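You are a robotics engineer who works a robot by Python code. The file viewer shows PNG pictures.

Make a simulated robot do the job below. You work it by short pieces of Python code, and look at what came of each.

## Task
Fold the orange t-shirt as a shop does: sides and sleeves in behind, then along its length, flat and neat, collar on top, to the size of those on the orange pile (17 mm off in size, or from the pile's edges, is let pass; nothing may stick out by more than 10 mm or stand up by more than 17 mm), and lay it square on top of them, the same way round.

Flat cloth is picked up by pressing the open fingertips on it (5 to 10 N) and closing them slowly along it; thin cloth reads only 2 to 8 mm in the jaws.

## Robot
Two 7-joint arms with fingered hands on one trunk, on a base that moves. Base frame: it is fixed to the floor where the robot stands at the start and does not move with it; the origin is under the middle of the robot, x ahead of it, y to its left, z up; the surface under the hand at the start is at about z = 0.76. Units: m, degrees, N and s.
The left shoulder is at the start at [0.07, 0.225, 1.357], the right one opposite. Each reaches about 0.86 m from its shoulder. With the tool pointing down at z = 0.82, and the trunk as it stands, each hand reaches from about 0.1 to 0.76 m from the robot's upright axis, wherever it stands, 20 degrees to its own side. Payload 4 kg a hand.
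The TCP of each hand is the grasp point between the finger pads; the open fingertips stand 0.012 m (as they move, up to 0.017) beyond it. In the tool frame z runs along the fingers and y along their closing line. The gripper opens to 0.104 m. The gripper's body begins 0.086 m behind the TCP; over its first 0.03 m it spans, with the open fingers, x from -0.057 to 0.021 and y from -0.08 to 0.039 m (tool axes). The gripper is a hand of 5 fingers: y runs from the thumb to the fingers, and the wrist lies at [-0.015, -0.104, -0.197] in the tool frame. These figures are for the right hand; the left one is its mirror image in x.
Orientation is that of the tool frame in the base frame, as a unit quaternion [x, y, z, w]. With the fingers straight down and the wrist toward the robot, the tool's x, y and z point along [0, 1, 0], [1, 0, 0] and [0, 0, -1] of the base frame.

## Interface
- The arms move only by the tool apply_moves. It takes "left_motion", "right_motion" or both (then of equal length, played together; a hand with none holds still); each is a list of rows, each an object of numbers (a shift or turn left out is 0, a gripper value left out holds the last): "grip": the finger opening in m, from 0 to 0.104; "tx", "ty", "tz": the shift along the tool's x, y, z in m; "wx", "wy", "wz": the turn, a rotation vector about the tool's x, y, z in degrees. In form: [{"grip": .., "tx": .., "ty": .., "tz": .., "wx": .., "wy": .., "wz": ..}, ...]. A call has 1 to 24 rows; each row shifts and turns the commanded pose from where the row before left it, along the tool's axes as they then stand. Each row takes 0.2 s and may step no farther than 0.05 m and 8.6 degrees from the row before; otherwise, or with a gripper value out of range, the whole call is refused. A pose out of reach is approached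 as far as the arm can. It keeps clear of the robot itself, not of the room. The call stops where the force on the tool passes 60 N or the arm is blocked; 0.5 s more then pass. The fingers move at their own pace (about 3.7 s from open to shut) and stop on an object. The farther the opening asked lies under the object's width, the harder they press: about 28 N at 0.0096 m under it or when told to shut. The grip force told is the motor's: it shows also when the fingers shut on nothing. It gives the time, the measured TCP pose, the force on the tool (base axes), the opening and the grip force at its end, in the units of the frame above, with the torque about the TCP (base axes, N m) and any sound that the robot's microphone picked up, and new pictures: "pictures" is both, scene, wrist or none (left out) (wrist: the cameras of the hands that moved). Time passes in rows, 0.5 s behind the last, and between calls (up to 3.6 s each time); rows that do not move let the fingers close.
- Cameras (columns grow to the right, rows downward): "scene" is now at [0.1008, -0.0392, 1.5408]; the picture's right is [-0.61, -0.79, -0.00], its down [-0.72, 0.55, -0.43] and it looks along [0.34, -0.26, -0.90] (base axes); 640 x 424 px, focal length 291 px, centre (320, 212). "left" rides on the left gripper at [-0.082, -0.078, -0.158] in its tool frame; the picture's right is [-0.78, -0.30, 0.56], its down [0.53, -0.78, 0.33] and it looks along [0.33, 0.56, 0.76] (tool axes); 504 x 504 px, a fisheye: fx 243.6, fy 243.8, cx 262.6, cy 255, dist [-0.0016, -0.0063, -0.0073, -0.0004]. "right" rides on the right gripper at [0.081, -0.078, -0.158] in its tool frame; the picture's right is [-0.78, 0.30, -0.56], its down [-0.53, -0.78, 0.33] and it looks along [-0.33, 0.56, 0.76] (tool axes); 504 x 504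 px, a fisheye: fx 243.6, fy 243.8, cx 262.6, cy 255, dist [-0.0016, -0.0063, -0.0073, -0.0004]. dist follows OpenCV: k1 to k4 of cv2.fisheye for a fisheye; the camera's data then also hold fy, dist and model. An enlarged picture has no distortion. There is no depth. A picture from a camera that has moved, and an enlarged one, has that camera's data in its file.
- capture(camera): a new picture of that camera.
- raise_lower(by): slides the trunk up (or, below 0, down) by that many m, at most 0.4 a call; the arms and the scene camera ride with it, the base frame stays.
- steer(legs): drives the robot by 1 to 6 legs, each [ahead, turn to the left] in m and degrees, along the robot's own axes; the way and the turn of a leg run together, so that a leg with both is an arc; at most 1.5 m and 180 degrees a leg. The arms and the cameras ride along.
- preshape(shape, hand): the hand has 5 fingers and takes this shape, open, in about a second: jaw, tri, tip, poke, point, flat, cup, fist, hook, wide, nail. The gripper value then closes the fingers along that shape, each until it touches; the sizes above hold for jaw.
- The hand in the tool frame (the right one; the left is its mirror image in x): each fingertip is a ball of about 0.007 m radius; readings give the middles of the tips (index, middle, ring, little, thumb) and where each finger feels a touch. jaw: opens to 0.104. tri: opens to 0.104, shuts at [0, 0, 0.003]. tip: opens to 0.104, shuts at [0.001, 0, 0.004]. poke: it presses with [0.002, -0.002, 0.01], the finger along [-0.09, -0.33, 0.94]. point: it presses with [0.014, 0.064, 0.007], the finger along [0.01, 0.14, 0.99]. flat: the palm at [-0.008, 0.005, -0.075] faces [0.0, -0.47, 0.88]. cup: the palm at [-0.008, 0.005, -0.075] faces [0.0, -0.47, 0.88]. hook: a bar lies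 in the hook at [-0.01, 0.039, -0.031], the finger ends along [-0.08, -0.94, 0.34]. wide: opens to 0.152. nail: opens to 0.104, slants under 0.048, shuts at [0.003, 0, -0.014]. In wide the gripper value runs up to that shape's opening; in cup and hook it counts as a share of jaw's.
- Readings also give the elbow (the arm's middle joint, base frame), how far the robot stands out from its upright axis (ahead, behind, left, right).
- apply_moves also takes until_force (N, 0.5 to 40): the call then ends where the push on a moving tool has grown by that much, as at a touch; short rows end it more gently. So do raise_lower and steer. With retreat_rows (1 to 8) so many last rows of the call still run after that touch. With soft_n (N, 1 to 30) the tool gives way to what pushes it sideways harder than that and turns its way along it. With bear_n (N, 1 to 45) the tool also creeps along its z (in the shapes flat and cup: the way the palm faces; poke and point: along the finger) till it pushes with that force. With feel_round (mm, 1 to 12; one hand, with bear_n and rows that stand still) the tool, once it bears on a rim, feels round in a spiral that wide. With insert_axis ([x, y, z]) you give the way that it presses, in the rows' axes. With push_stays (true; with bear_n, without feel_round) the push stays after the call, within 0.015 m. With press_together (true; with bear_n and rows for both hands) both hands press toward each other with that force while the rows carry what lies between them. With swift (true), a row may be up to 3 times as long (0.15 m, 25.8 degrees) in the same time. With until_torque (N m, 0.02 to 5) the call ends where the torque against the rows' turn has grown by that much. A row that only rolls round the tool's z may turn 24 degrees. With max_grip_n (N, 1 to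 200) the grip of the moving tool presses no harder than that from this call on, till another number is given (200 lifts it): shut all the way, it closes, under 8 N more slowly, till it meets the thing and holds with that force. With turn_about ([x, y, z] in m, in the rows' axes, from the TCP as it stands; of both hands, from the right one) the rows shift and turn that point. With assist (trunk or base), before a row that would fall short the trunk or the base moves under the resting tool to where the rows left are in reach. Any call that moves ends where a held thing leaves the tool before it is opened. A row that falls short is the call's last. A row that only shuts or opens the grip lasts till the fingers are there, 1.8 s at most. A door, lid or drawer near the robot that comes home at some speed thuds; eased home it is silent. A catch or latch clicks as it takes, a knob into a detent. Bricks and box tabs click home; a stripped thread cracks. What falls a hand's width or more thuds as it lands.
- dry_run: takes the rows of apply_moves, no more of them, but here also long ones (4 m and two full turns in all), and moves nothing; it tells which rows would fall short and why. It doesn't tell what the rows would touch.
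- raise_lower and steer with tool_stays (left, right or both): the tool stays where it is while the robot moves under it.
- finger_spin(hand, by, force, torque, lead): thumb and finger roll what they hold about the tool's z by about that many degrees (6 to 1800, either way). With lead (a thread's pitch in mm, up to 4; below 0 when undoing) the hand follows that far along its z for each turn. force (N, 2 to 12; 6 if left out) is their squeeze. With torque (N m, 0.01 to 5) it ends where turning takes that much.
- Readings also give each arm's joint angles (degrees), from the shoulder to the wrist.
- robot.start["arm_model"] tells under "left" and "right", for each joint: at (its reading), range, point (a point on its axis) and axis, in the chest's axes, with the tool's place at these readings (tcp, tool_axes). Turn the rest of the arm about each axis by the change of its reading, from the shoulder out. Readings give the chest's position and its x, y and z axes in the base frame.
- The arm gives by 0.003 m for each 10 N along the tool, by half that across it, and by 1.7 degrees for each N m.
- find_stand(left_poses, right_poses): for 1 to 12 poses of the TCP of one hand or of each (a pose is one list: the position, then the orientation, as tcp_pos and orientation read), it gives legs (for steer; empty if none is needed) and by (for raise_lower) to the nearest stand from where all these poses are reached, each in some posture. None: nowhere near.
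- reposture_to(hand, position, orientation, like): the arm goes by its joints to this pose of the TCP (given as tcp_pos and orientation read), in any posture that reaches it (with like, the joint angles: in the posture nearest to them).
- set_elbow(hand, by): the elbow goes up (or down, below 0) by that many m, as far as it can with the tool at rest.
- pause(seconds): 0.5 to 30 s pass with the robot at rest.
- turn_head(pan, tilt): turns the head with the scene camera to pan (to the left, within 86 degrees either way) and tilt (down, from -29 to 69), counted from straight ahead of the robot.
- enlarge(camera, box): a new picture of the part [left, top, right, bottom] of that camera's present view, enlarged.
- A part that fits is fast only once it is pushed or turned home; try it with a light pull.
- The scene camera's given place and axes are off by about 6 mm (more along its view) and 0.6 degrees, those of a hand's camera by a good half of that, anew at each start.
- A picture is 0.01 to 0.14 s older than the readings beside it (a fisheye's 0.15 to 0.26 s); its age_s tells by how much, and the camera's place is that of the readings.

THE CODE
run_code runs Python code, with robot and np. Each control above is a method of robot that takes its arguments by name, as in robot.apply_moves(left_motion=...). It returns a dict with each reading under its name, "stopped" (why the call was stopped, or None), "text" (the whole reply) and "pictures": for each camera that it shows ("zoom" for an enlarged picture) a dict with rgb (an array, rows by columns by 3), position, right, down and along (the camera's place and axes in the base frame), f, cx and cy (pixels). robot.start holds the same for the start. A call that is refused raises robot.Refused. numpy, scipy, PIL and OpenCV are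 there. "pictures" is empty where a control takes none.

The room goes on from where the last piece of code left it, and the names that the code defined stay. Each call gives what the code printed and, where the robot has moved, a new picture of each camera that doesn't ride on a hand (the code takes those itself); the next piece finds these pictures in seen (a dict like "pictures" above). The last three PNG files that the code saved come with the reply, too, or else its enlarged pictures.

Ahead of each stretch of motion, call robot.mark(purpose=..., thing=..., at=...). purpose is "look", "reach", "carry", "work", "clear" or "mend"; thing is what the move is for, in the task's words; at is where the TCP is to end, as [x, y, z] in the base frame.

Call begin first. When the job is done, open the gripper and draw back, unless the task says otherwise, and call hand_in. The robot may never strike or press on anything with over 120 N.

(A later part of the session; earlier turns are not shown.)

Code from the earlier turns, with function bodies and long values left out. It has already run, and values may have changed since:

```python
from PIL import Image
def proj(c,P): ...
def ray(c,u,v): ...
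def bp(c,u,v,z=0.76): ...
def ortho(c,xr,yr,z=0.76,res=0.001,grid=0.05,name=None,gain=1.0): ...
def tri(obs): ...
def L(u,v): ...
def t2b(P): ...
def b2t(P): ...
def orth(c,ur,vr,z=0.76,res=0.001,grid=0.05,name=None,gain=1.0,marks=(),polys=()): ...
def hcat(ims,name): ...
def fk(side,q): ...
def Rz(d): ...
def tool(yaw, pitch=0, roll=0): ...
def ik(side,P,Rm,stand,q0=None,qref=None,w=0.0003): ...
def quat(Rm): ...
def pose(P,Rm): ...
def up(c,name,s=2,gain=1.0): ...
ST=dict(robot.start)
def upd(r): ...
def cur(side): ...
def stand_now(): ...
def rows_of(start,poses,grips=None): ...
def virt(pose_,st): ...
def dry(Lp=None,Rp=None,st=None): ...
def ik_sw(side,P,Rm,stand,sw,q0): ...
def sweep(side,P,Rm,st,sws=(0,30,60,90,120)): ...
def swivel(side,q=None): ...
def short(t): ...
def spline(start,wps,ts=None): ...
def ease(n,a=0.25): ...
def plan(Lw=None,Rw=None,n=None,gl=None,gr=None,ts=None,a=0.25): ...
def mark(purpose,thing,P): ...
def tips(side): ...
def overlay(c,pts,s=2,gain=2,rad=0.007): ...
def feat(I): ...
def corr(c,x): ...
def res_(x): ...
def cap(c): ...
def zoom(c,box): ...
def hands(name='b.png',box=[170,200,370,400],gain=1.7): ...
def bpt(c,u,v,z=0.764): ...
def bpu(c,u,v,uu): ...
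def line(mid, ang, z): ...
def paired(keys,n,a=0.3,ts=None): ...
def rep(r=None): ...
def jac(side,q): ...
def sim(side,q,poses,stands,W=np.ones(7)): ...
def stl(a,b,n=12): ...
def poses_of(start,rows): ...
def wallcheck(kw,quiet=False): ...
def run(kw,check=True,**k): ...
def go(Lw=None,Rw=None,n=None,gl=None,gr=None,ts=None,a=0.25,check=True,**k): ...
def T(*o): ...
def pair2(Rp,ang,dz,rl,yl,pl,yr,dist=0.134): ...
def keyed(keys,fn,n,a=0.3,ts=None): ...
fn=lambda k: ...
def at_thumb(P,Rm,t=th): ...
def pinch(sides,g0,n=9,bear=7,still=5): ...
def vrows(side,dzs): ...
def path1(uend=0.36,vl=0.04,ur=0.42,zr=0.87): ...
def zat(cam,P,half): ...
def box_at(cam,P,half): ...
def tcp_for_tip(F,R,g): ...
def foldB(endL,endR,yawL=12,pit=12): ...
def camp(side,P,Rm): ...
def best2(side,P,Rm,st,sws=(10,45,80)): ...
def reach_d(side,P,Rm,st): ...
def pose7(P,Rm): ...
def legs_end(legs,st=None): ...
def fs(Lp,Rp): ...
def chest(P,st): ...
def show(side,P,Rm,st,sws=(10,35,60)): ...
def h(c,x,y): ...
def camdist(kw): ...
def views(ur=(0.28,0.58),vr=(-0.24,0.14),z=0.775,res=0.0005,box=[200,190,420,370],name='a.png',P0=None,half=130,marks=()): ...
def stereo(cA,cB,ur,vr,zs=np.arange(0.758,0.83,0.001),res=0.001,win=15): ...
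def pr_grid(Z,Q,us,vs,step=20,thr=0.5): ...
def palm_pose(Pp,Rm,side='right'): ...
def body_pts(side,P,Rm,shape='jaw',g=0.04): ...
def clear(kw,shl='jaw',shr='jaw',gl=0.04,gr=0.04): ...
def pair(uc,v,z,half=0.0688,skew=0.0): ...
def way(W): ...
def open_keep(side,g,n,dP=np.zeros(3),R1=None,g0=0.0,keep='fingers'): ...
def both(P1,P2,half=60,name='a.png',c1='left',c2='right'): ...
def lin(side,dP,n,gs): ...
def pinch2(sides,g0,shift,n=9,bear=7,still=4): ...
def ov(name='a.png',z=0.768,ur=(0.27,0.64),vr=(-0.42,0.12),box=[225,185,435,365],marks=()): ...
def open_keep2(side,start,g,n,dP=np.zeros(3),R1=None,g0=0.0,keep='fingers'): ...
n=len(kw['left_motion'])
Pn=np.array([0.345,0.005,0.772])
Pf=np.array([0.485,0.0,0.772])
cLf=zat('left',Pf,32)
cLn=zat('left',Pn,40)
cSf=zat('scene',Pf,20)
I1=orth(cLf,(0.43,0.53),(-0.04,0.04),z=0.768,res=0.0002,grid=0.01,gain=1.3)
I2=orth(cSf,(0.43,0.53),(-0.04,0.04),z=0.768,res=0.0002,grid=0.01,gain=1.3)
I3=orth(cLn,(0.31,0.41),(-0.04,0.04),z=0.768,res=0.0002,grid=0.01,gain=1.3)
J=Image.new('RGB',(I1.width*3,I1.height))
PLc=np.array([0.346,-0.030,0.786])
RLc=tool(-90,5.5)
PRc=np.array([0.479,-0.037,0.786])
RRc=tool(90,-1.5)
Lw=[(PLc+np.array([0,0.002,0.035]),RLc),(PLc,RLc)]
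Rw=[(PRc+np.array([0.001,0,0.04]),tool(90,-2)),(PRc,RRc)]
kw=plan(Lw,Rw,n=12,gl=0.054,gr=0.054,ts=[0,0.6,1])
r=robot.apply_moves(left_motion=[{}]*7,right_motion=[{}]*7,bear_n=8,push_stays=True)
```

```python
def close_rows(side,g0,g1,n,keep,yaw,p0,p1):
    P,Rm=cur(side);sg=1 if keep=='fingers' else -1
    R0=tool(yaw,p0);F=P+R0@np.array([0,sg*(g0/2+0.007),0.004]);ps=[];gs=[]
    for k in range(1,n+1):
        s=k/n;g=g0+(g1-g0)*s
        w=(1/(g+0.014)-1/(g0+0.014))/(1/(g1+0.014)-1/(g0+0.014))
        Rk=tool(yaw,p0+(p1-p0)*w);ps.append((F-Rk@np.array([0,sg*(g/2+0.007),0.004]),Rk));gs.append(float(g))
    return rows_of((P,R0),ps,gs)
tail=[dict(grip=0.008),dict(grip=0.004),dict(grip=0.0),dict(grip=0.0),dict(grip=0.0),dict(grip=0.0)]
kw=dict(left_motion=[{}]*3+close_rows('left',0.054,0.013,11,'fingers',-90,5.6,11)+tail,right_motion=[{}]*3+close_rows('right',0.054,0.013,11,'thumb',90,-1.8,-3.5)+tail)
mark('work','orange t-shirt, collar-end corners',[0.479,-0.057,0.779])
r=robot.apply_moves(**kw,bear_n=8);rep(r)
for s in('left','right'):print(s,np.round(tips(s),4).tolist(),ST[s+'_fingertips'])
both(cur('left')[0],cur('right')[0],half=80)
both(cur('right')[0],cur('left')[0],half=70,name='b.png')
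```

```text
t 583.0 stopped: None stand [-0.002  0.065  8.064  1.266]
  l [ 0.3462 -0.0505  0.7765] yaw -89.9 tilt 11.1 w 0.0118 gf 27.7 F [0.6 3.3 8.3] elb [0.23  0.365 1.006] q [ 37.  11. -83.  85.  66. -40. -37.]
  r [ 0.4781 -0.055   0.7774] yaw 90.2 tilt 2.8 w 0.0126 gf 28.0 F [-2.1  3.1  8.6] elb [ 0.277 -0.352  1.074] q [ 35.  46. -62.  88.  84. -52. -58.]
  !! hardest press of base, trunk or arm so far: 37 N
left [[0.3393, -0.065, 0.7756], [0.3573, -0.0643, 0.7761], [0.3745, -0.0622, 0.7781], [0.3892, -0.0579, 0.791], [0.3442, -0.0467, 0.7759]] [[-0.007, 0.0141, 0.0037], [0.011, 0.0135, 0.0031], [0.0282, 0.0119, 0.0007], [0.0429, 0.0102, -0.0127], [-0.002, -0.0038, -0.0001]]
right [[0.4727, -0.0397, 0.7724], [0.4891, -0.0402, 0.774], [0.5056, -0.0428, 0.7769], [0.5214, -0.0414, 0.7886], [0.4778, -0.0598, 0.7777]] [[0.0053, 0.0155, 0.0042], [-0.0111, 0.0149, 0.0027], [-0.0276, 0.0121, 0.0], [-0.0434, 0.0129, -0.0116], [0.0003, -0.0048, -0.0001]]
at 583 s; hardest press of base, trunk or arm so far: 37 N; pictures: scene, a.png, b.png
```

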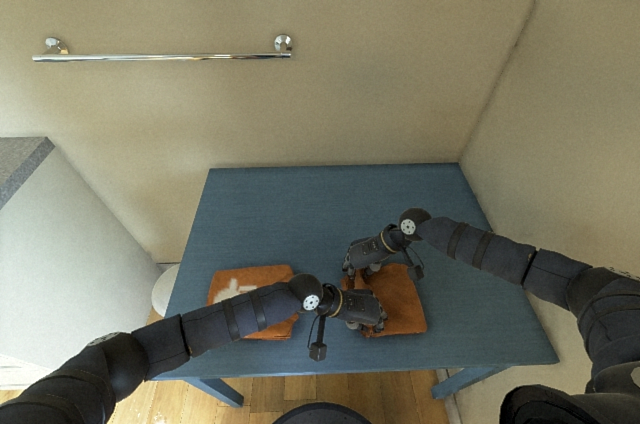

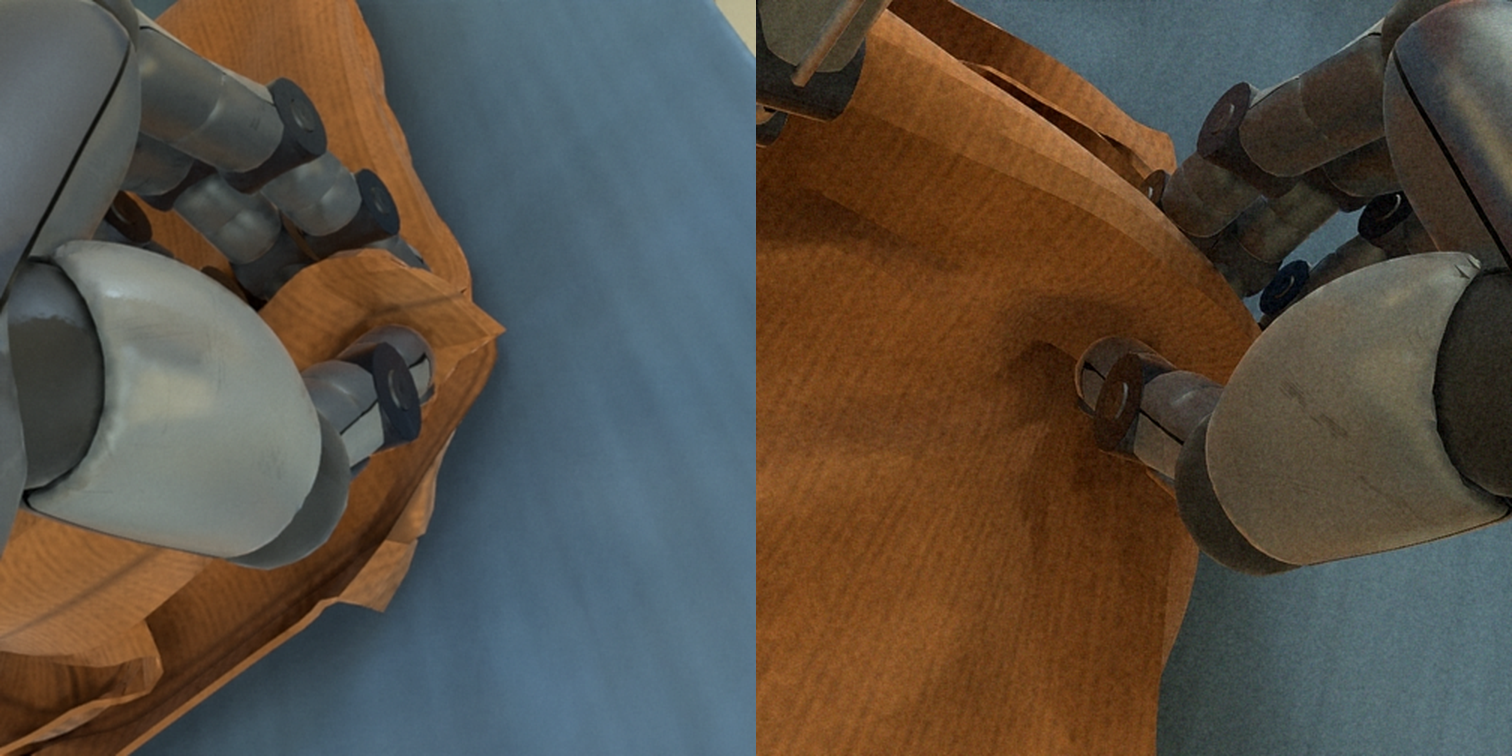

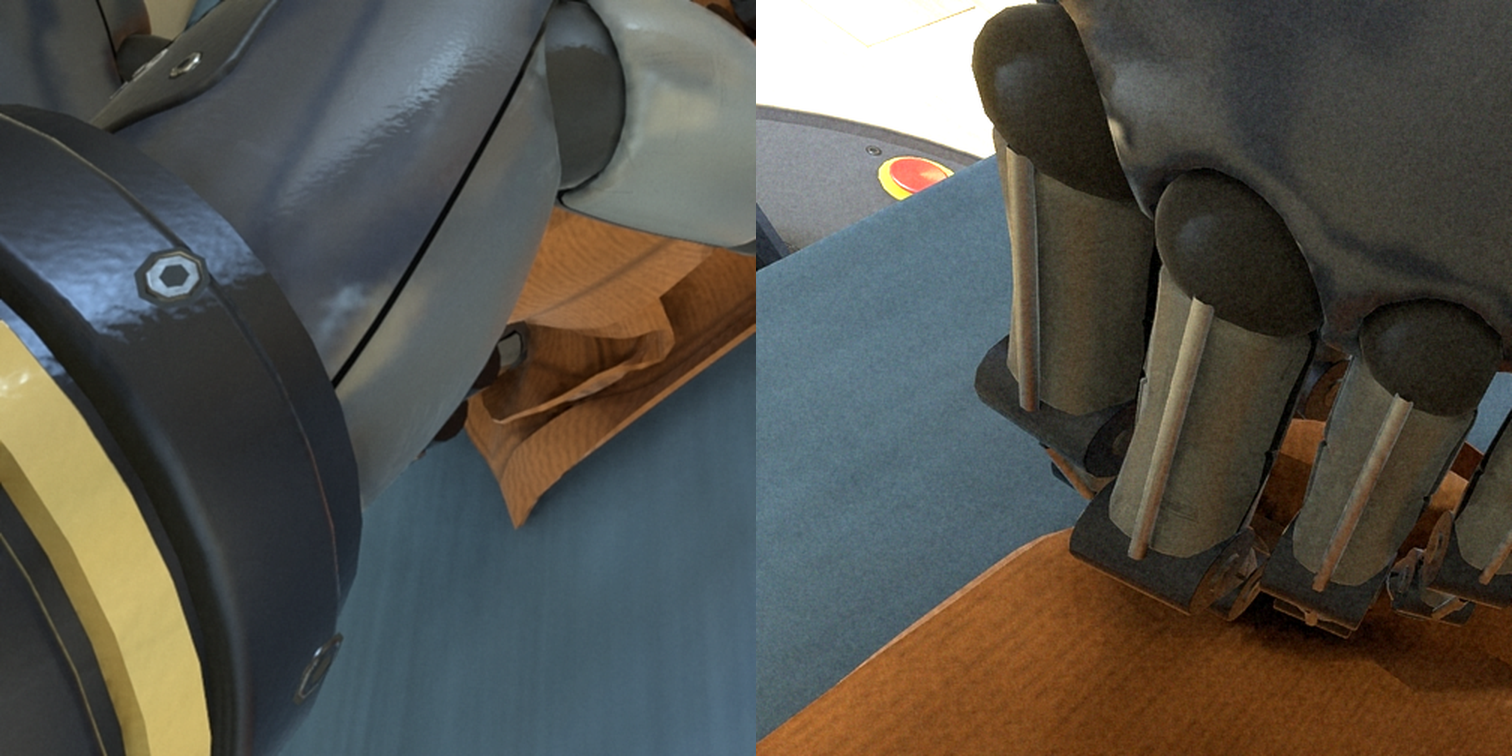

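```python
mark('carry','folded orange t-shirt',[0.479,0.16,0.835])
Lw=[(np.array([0.346,-0.057,0.828]),tool(-90,9))];Rw=[(np.array([0.479,-0.062,0.828]),tool(90,-4))]
r=go(Lw,Rw,n=8)
for s in('left','right'):print(s,ST[s+'_fingertips'])
both(cur('left')[0]+np.array([0,0.01,-0.015]),cur('right')[0]+np.array([0,0,-0.015]),half=85)
P0=np.array([0.43,-0.03,0.80]);up(zat('left',P0,75),'b.png',2,1.35)
up(zat('scene',np.array([0.41,-0.08,0.79]),45),'c.png',2,1.3)
```

```text
pred elbow min v -0.367 z 1.075, wrist min v -0.152 [ 39.  50. -61.  96.  84. -57. -52.]
t 585.1 stopped: None stand [-0.     0.064  8.064  1.265]
  l [ 0.3462 -0.0577  0.8244] yaw -90.1 tilt 8.8 w 0.0073 gf 27.7 F [1.9 1.6 0.3] elb [0.246 0.364 1.019] q [ 41.  10. -82.  93.  60. -47. -27.]
  r [ 0.4802 -0.0647  0.8241] yaw 89.8 tilt 4.2 w 0.0118 gf 28.0 F [-0.9 -0.2 -1.7] elb [ 0.28  -0.368  1.095] q [ 38.  50. -61.  95.  84. -57. -52.]
  !! hardest press of base, trunk or arm so far: 37 N
left [[-0.0098, 0.0133, 0.0042], [0.0113, 0.0129, 0.0042], [0.028, 0.0091, 0.0011], [0.0426, 0.0087, -0.0121], [-0.0032, -0.0037, 0.0004]]
right [[0.0051, 0.0156, 0.0038], [-0.0111, 0.0149, 0.0027], [-0.0275, 0.0094, 0.0012], [-0.0429, 0.0116, -0.012], [0.0003, -0.0048, -0.0001]]
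at 585 s; hardest press of base, trunk or arm so far: 37 N; pictures: scene, a.png, b.png, c.png
```

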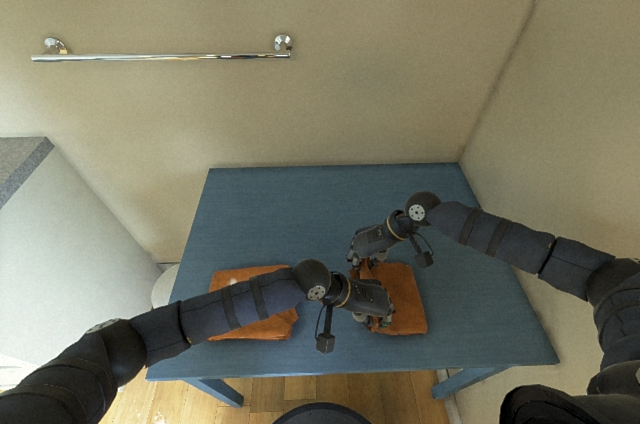

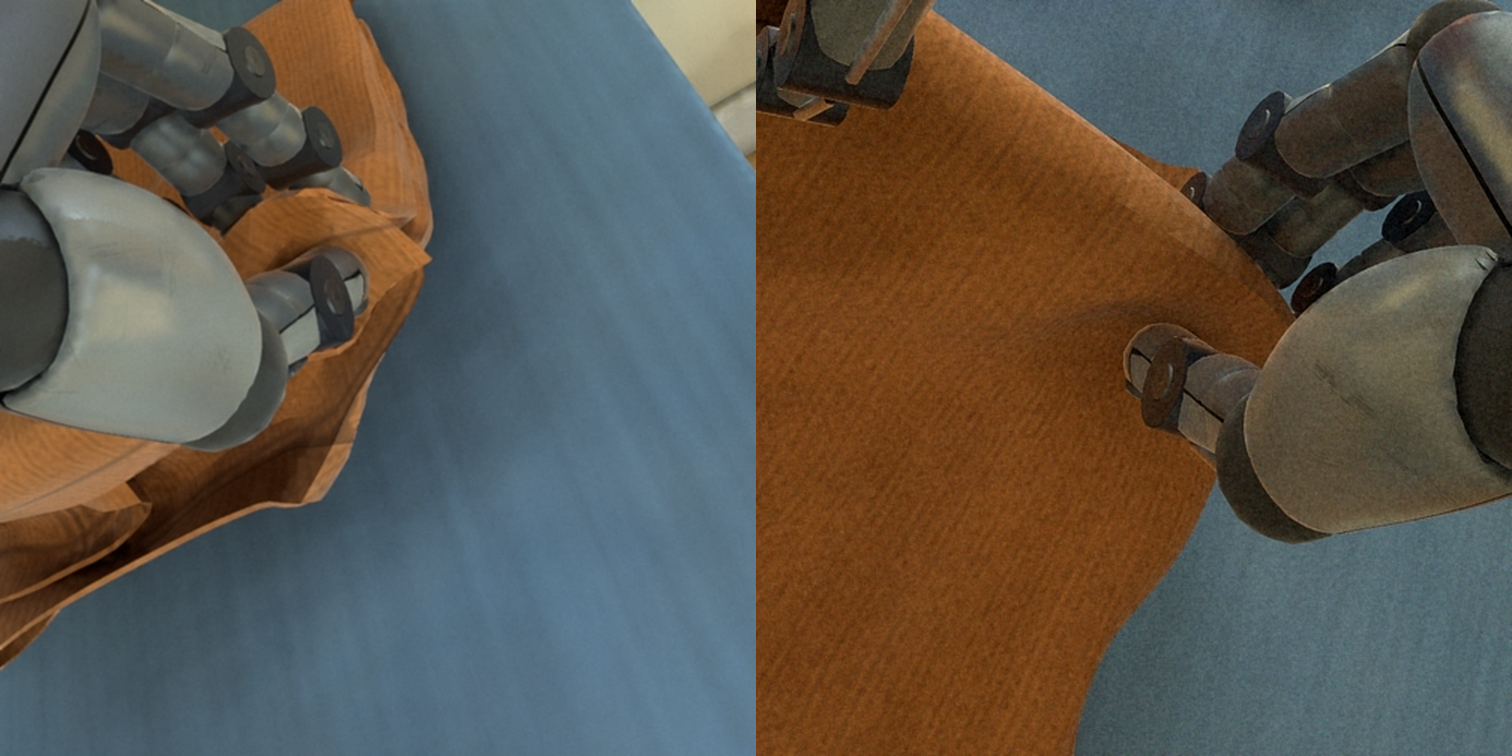

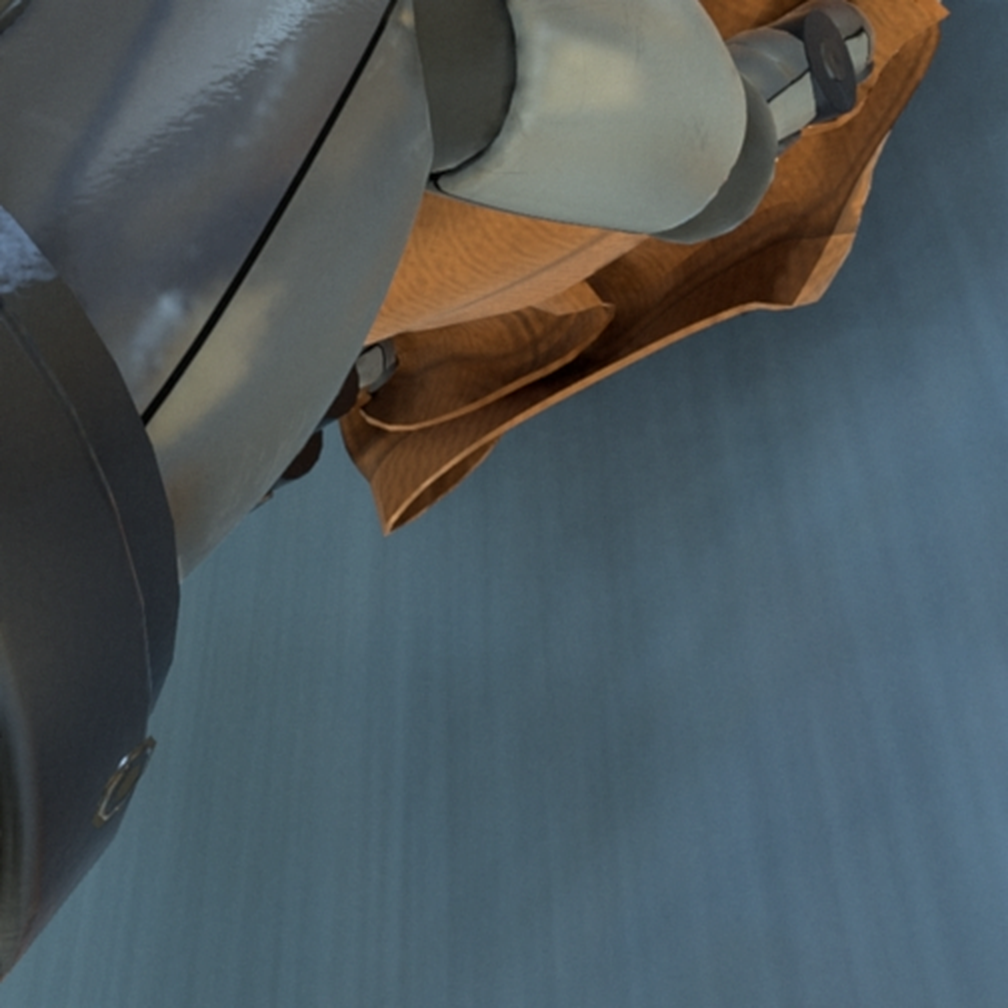

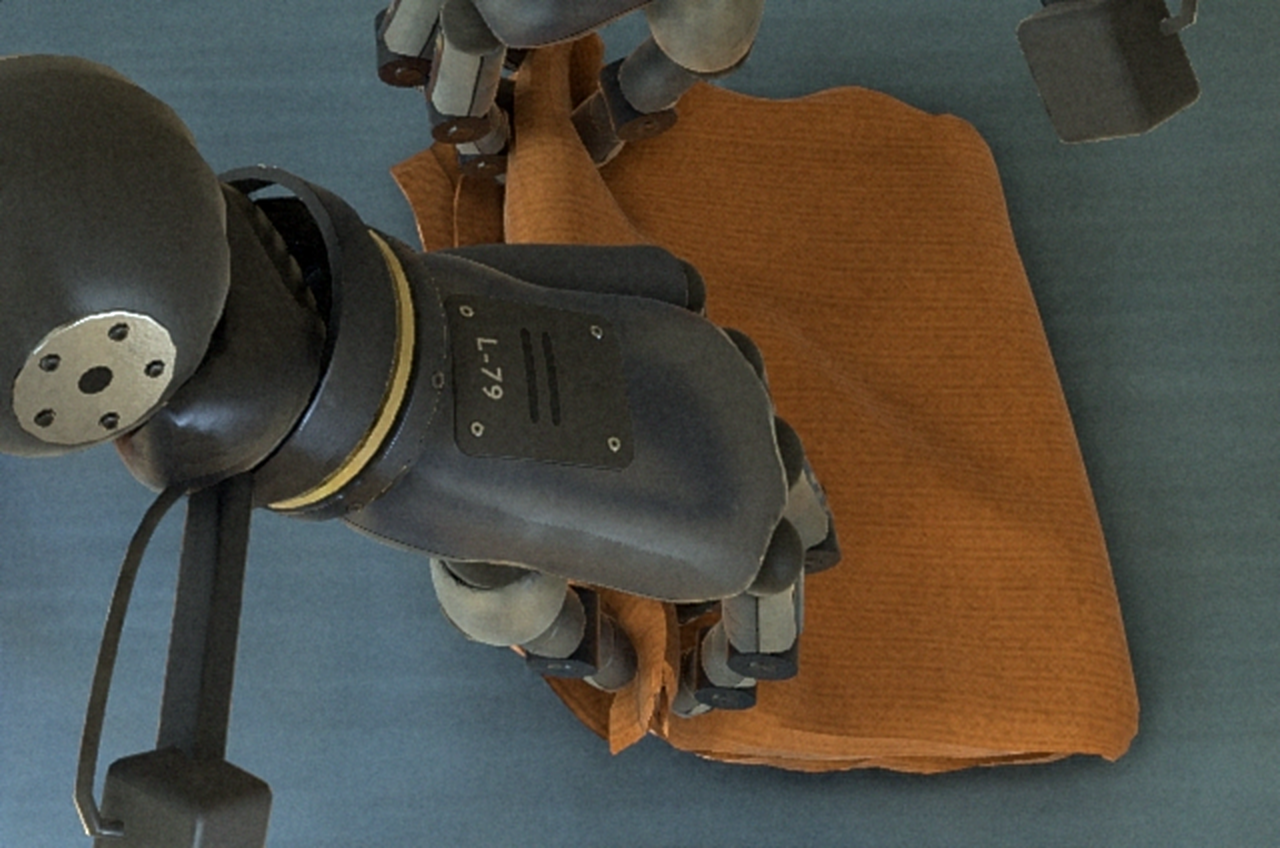

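```python
print(ST['trunk travel left (down, up)'])
r=robot.raise_lower(by=0.085);rep(r)
for s in('left','right'):print(s,ST[s+'_fingertips'])
both(cur('left')[0]+np.array([0,0.01,-0.015]),cur('right')[0]+np.array([0,0,-0.03]),half=100)
P0=np.array([0.43,-0.03,0.88]);up(zat('left',P0,85),'b.png',2,1.35)
up(zat('scene',np.array([0.41,-0.08,0.85]),45),'c.png',2,1.3)
```

```text
[-0.761, 0.179]
t 586.8 stopped: None stand [0.    0.063 8.064 1.35 ]
  l [ 0.3463 -0.0579  0.909 ] yaw -90.1 tilt 8.8 w 0.007 gf 28.0 F [-0.7  0.6  1. ] elb [0.247 0.365 1.104] q [ 41.  10. -82.  93.  60. -47. -26.]
  r [ 0.4802 -0.065   0.9088] yaw 89.8 tilt 4.2 w 0.0118 gf 28.5 F [-1.1  0.3 -1.2] elb [ 0.28  -0.369  1.181] q [ 38.  50. -62.  96.  84. -57. -52.]
  !! hardest press of base, trunk or arm so far: 37 N
left [[-0.0098, 0.0133, 0.0042], [0.0113, 0.0129, 0.0042], [0.0283, 0.008, 0.0004], [0.0426, 0.0087, -0.0121], [-0.0032, -0.0037, 0.0004]]
right [[0.0051, 0.0156, 0.0038], [-0.0111, 0.0149, 0.0027], [-0.0275, 0.0094, 0.0012], [-0.0429, 0.0116, -0.012], [0.0003, -0.0048, -0.0001]]
at 588 s; hardest press of base, trunk or arm so far: 37 N; pictures: scene, a.png, b.png, c.png
```

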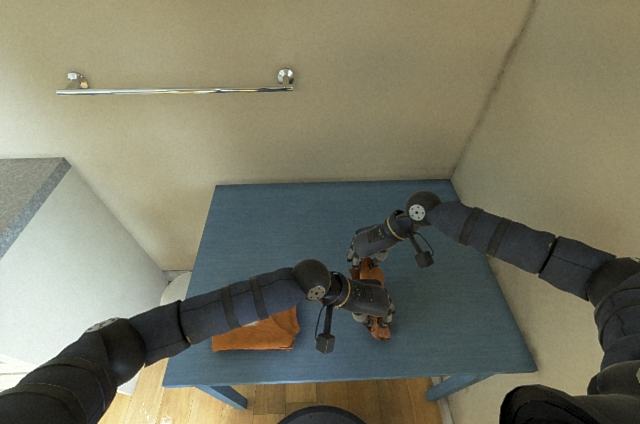

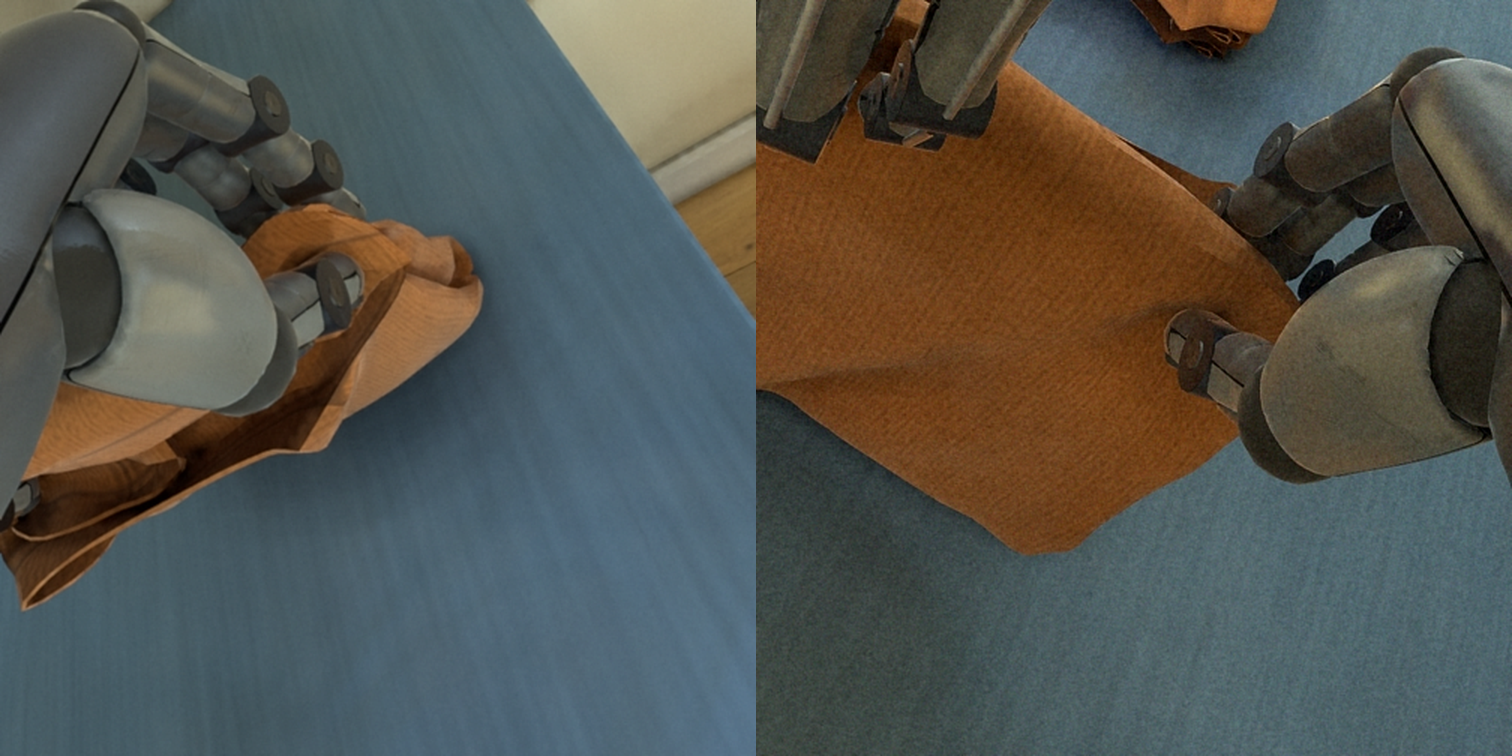

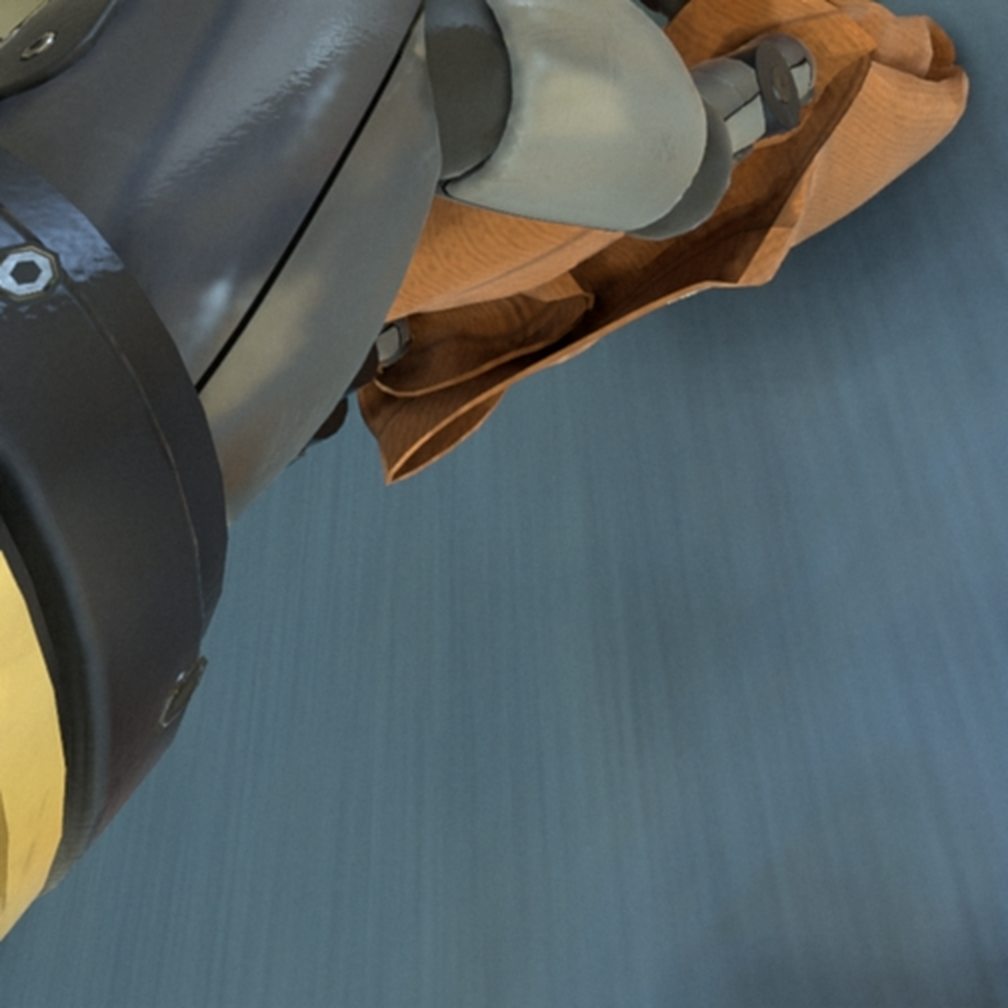

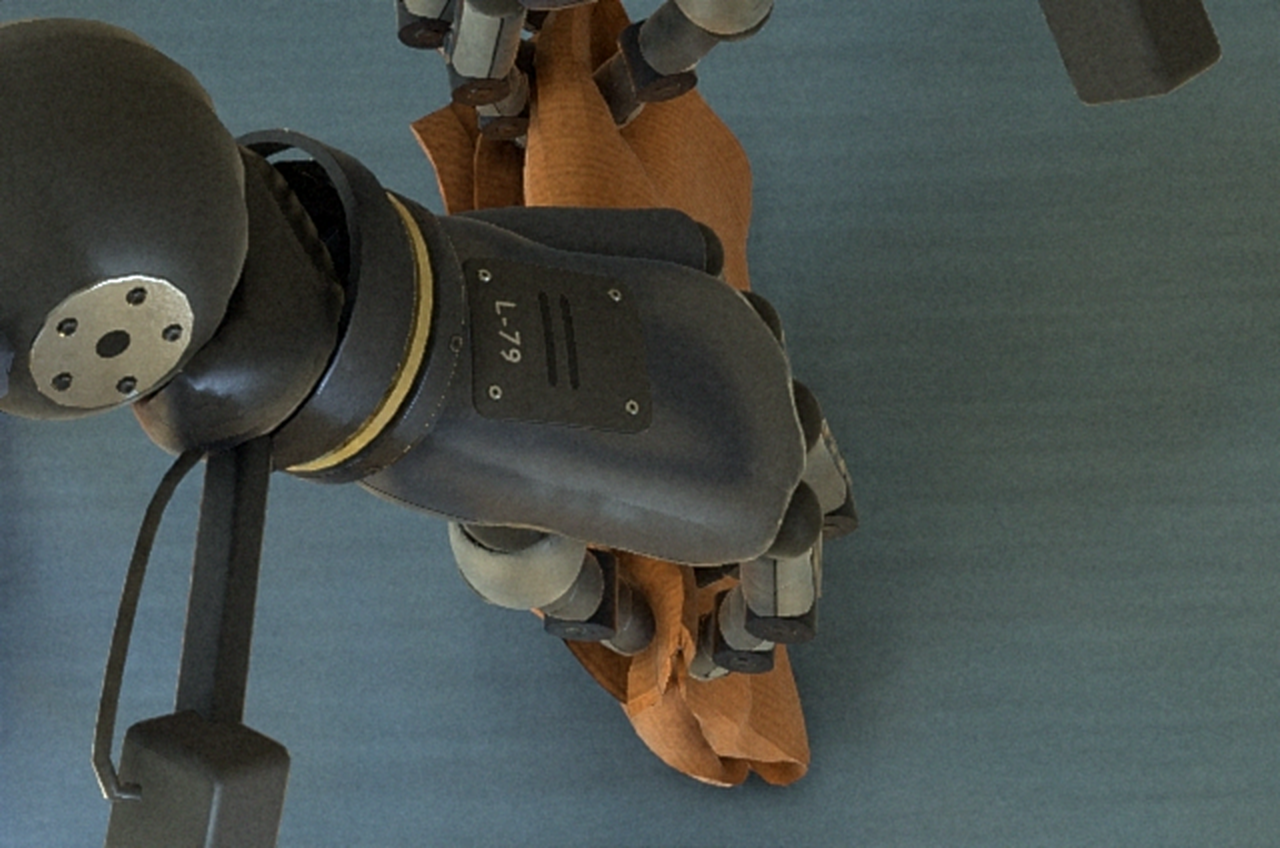

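```python
def way2(W):
    Lw=[];Rw=[]
    for uc,v,z,dv,dz,pl_,pr_ in W:
        Lw.append((np.array([uc-0.0668,v-dv/2,z-dz/2]),tool(-90,pl_)));Rw.append((np.array([uc+0.0668,v+dv/2,z+dz/2]),tool(90,pr_)))
    return Lw,Rw
Lw,Rw=way2([(0.413,-0.035,0.965,-0.005,-0.003,6,-3),(0.412,0.07,0.998,-0.002,-0.005,2,0),(0.411,0.285,0.992,0.0,-0.006,-4,5)])
kw=plan(Lw,Rw,n=22,ts=[0,0.24,0.52,1])
print(clear(kw,gl=0.01,gr=0.01));print(robot.dry_run(**kw)['text'][:200]);print(wallcheck(kw))
```

```text
[0.058 0.058 0.058 0.058 0.057 0.056 0.055 0.053 0.052 0.051 0.051 0.05  0.05  0.05  0.049 0.049 0.049 0.048 0.048 0.048 0.048 0.048]
every row is in reach
left fingertips at the last pose, as now bent (base frame): [[0.407, 0.143, 0.991], [0.427, 0.136, 0.991], [0.445, 0.134, 0.994], [0.459, 0.128, 1.007], [0.42, 0.156, 0.995]]
rig
  pred elbow min v -0.372 z 1.158, wrist min v -0.154 [ 53.   5. -68.  75.  67. -57. -25.]
True
at 588 s; hardest press of base, trunk or arm so far: 37 N; pictures: scene
```

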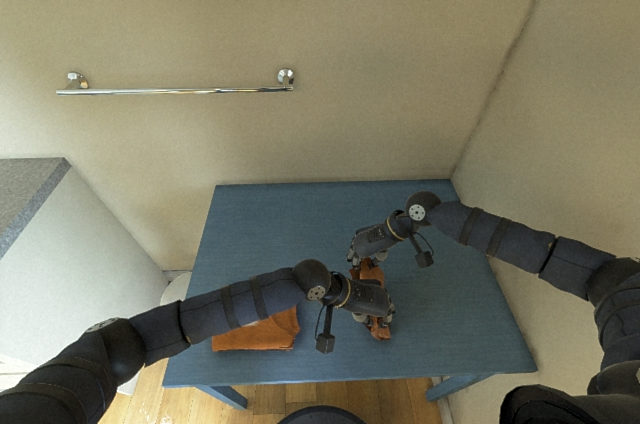

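```python
r=run(kw)
for s in('left','right'):print(s,ST[s+'_fingertips'])
P0=np.array([0.41,0.29,0.89])
both(P0,P0,half=110)
cS=zat('scene',P0,55);up(cS,'c.png',2,1.25)
```

```text
pred elbow min v -0.372 z 1.158, wrist min v -0.154 [ 53.   5. -68.  75.  67. -57. -25.]
t 592.7 stopped: None stand [-0.     0.064  8.064  1.351]
  l [0.3449 0.286  0.9956] yaw -90.2 tilt 4.1 w 0.0064 gf 27.6 F [ 1.4  1.9 -1.2] elb [0.136 0.588 1.232] q [ 47.  60. -68. 118.  89. -63. -50.]
  r [0.4775 0.2862 0.9878] yaw 89.7 tilt 4.9 w 0.0115 gf 27.8 F [-1.1 -2.4 -0.6] elb [ 0.367 -0.118  1.158] q [ 53.   4. -67.  75.  66. -57. -25.]
  !! hardest press of base, trunk or arm so far: 37 N
left [[-0.0098, 0.0133, 0.0042], [0.0113, 0.0129, 0.0042], [0.0283, 0.008, 0.0004], [0.0428, 0.0081, -0.0121], [-0.0032, -0.0037, 0.0004]]
right [[0.0058, 0.0142, 0.004], [-0.0116, 0.0146, 0.0043], [-0.0275, 0.0094, 0.0012], [-0.0429, 0.0116, -0.012], [0.0021, -0.0051, -0.0001]]
at 593 s; hardest press of base, trunk or arm so far: 37 N; pictures: scene, a.png, c.png
```

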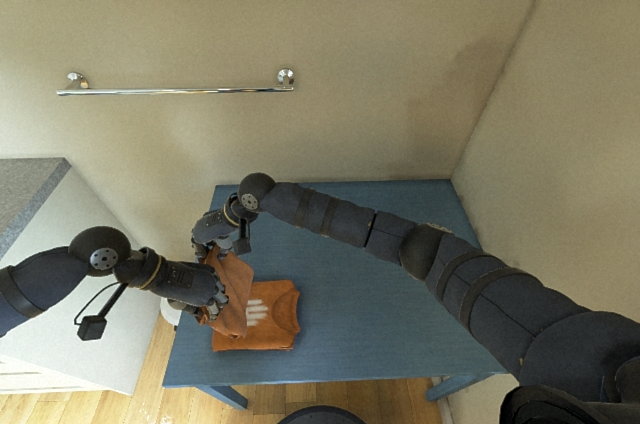

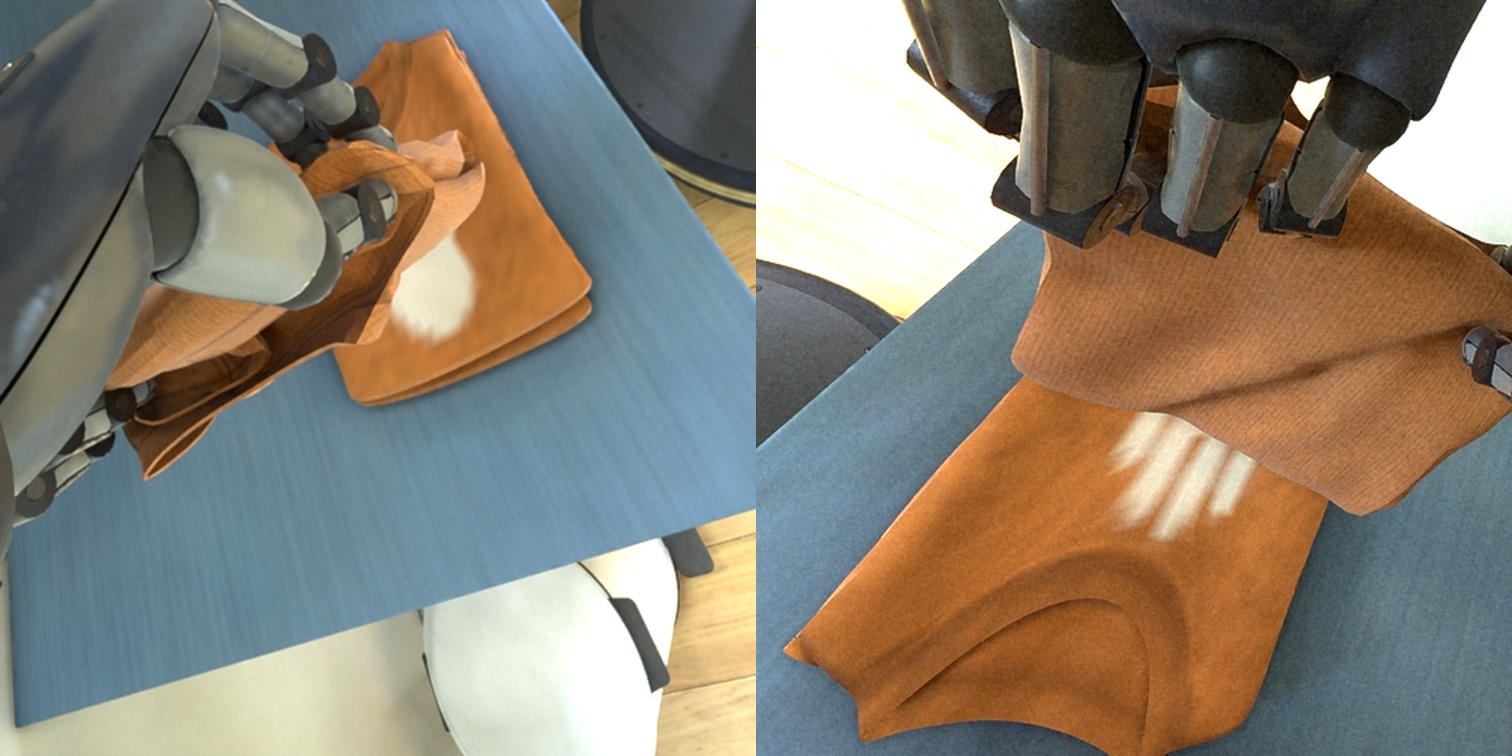

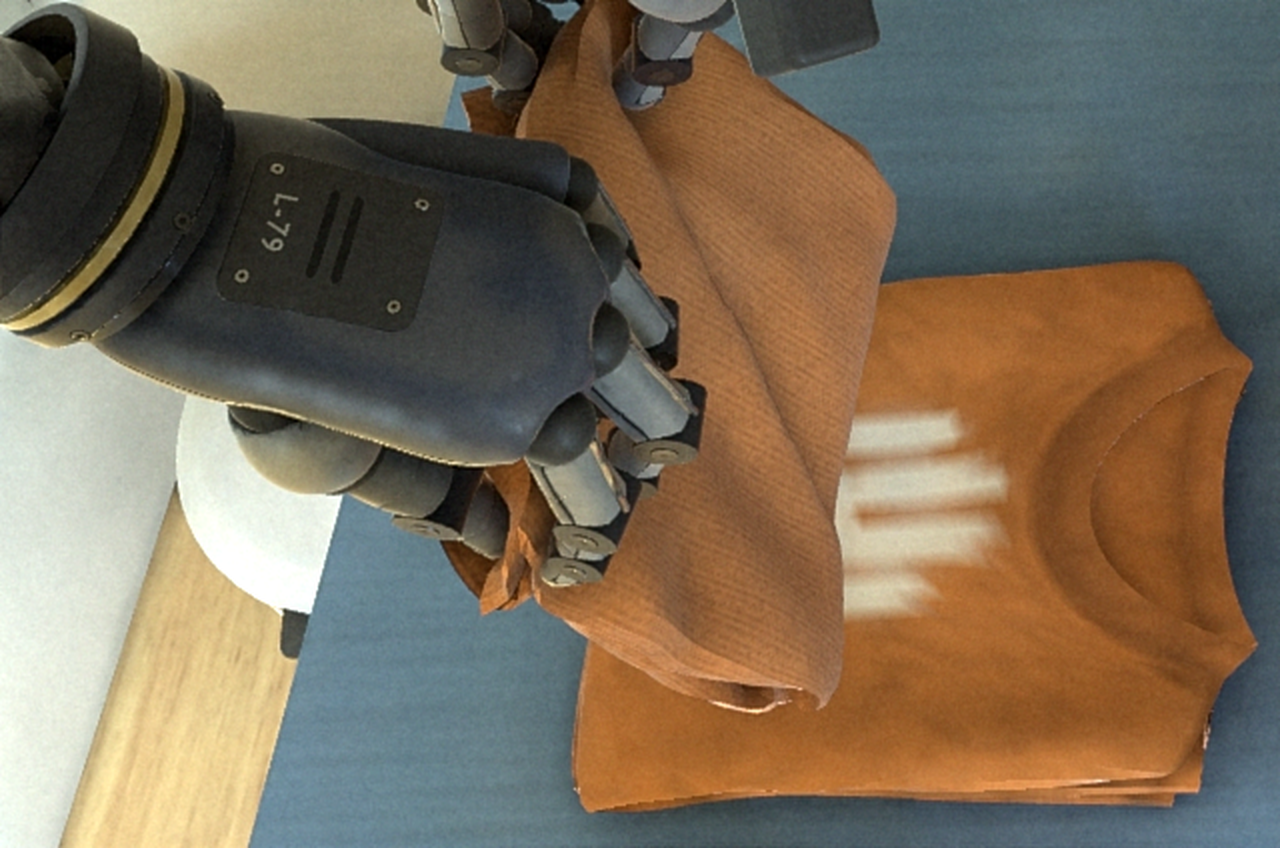

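```python
cL=zat('left',P0,110);cR=zat('right',P0,110)
print('near',T(h(cS,822,706),(cR,(1013-756)/1.5,362/1.5),(cL,457/1.5,131/1.5)))
print('near SR',T(h(cS,822,706),(cR,(1013-756)/1.5,362/1.5)))
print('near SL',T(h(cS,822,706),(cL,457/1.5,131/1.5)))
print('far',T(h(cS,895,205),(cR,(1365-756)/1.5,513/1.5)))
print('pile near fold corner',T(h(cS,588,808),(cL,590/1.5,285/1.5)))
print('pile near collar tip',T(h(cS,1257,646),(cR,(862-756)/1.5,741/1.5),(cL,388/1.5,42/1.5)))
print('collar far tip',T(h(cS,463,92),(cL,147/1.5,479/1.5)))
both(np.array([0.335,0.26,0.87]),np.array([0.48,0.25,0.87]),half=45,name='b.png')
```

```text
near (array([0.3346, 0.233 , 0.8605]), np.float64(0.146), [[-1.3, -1.6], [1.3, 1.1], [1.6, -1.6]])
near SR (array([0.3337, 0.2327, 0.8603]), np.float64(0.146), [[-1.0, 0.1], [-0.6, 0.9]])
near SL (array([0.3357, 0.2327, 0.8579]), np.float64(0.148), [[0.4, -2.3], [1.4, -0.5]])
far (array([0.5162, 0.2357, 0.8296]), np.float64(0.244), [[0.8, -0.6], [-0.2, -0.9]])
pile near fold corner (array([0.3291, 0.3241, 0.776 ]), np.float64(0.223), [[-0.4, 1.0], [-0.8, 0.1]])
pile near collar tip (array([0.371 , 0.1066, 0.7806]), np.float64(0.281), [[0.4, 2.1], [5.3, -3.6], [-0.9, -1.0]])
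collar far tip (array([0.479 , 0.3354, 0.9772]), np.float64(0.144), [[-1.2, -1.6], [1.5, -1.9]])
at 593 s; hardest press of base, trunk or arm so far: 37 N; pictures: b.png
```

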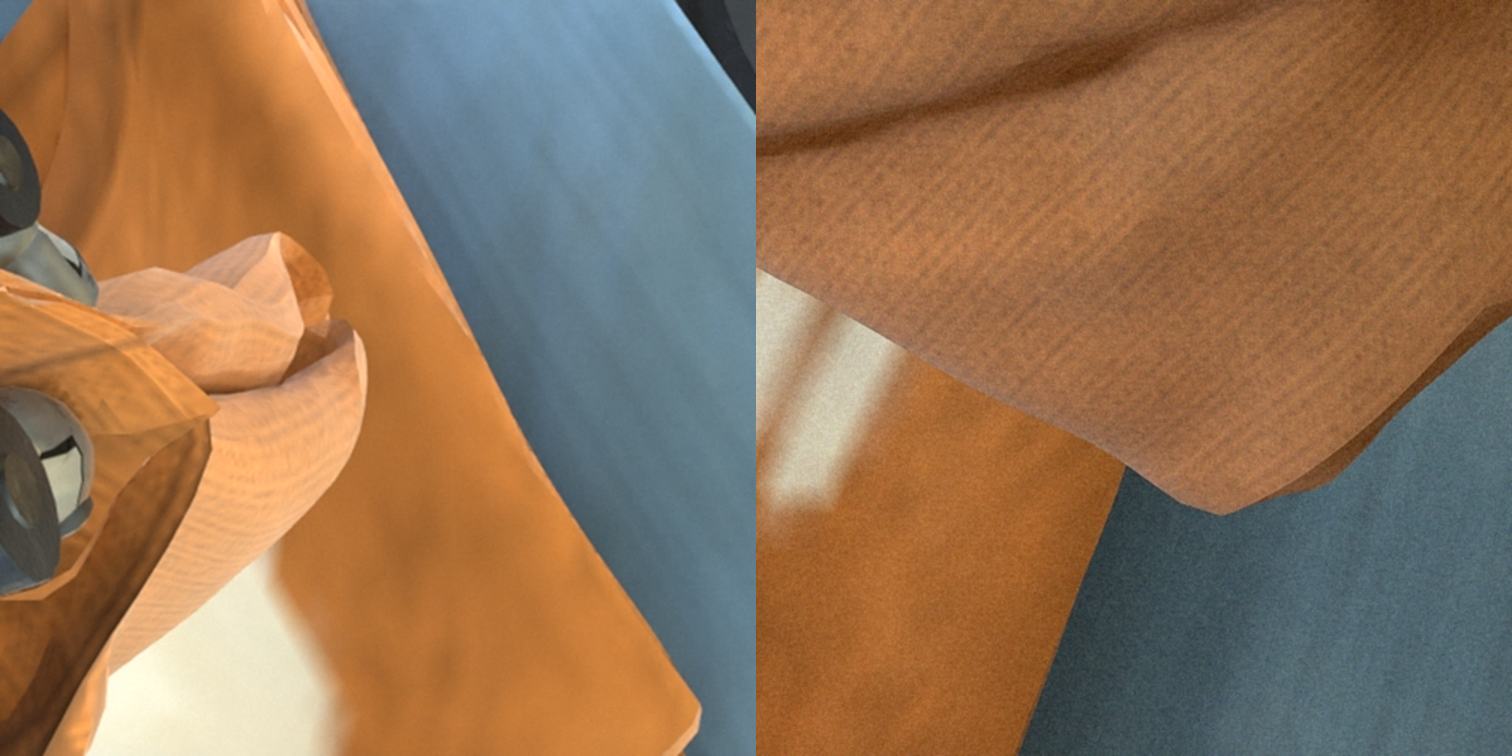

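```python
Pp=np.array([0.42,0.17,0.80])
cS2=zat('scene',Pp,32);cR2=zat('right',Pp,75);cL2=zat('left',np.array([0.40,0.31,0.80]),55)
Z,Q,us,vs=stereo(cS2,cR2,(0.32,0.52),(0.10,0.26));pr_grid(Z,Q,us,vs,step=12,thr=0.4)
up(cS2,'a.png',2,1.2);up(cR2,'b.png',2,1.3);up(cL2,'c.png',2,1.2)
```

```text
u\v  0.25  0.24  0.23  0.22  0.21  0.19  0.18  0.17  0.16  0.15  0.13  0.12  0.11
 0.514     .     .    30    33    32    31    31    30    29    28    27    27     .
 0.502     .     .    33    34    33    32    31    31    30    29    29    28     .
 0.490     .     .    35    37    36    38    38    39    28    33    39    38    26
 0.478     .     .    32    28    28    35    35     .    30    34    33    36    32
 0.466     .    28    32    31    36    34    35    33    32    32    28    29    29
 0.454     .    32    32    33    34    34    34    34    33    28    29    29    29
 0.442     .    29    32    33    33    34    36    35    28    27    29    29    29
 0.430     .    32    32    33    33    34    37    32    29    29    28    28    28
 0.418     .    30    31    32    33    34    34    32    32    28    30    28    27
 0.406    -2    30    32    33    33    34    37    32    37    18    28    28    28
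 0.394    14    30    32    33    34    33    31    28    27    26    27    29    28
 0.382    20    32    32    33    34    34    33    29    29    29    29    29    31
 0.370     .     .    33    34    32    32    33    31    29    30    30    30    29
 0.358     .     .     .     .     .     .     .     .     .     .     .     .    29
 0.346     .     .     .    69    69    69    69    66    65    65     .     .    32
 0.334     .     .     .    69    69    69    69    66    65    64    63    68    67
 0.322     .     .     .    69    69    69    69    65    64    63     .     .     .
at 593 s; hardest press of base, trunk or arm so far: 37 N; pictures: a.png, b.png, c.png
```

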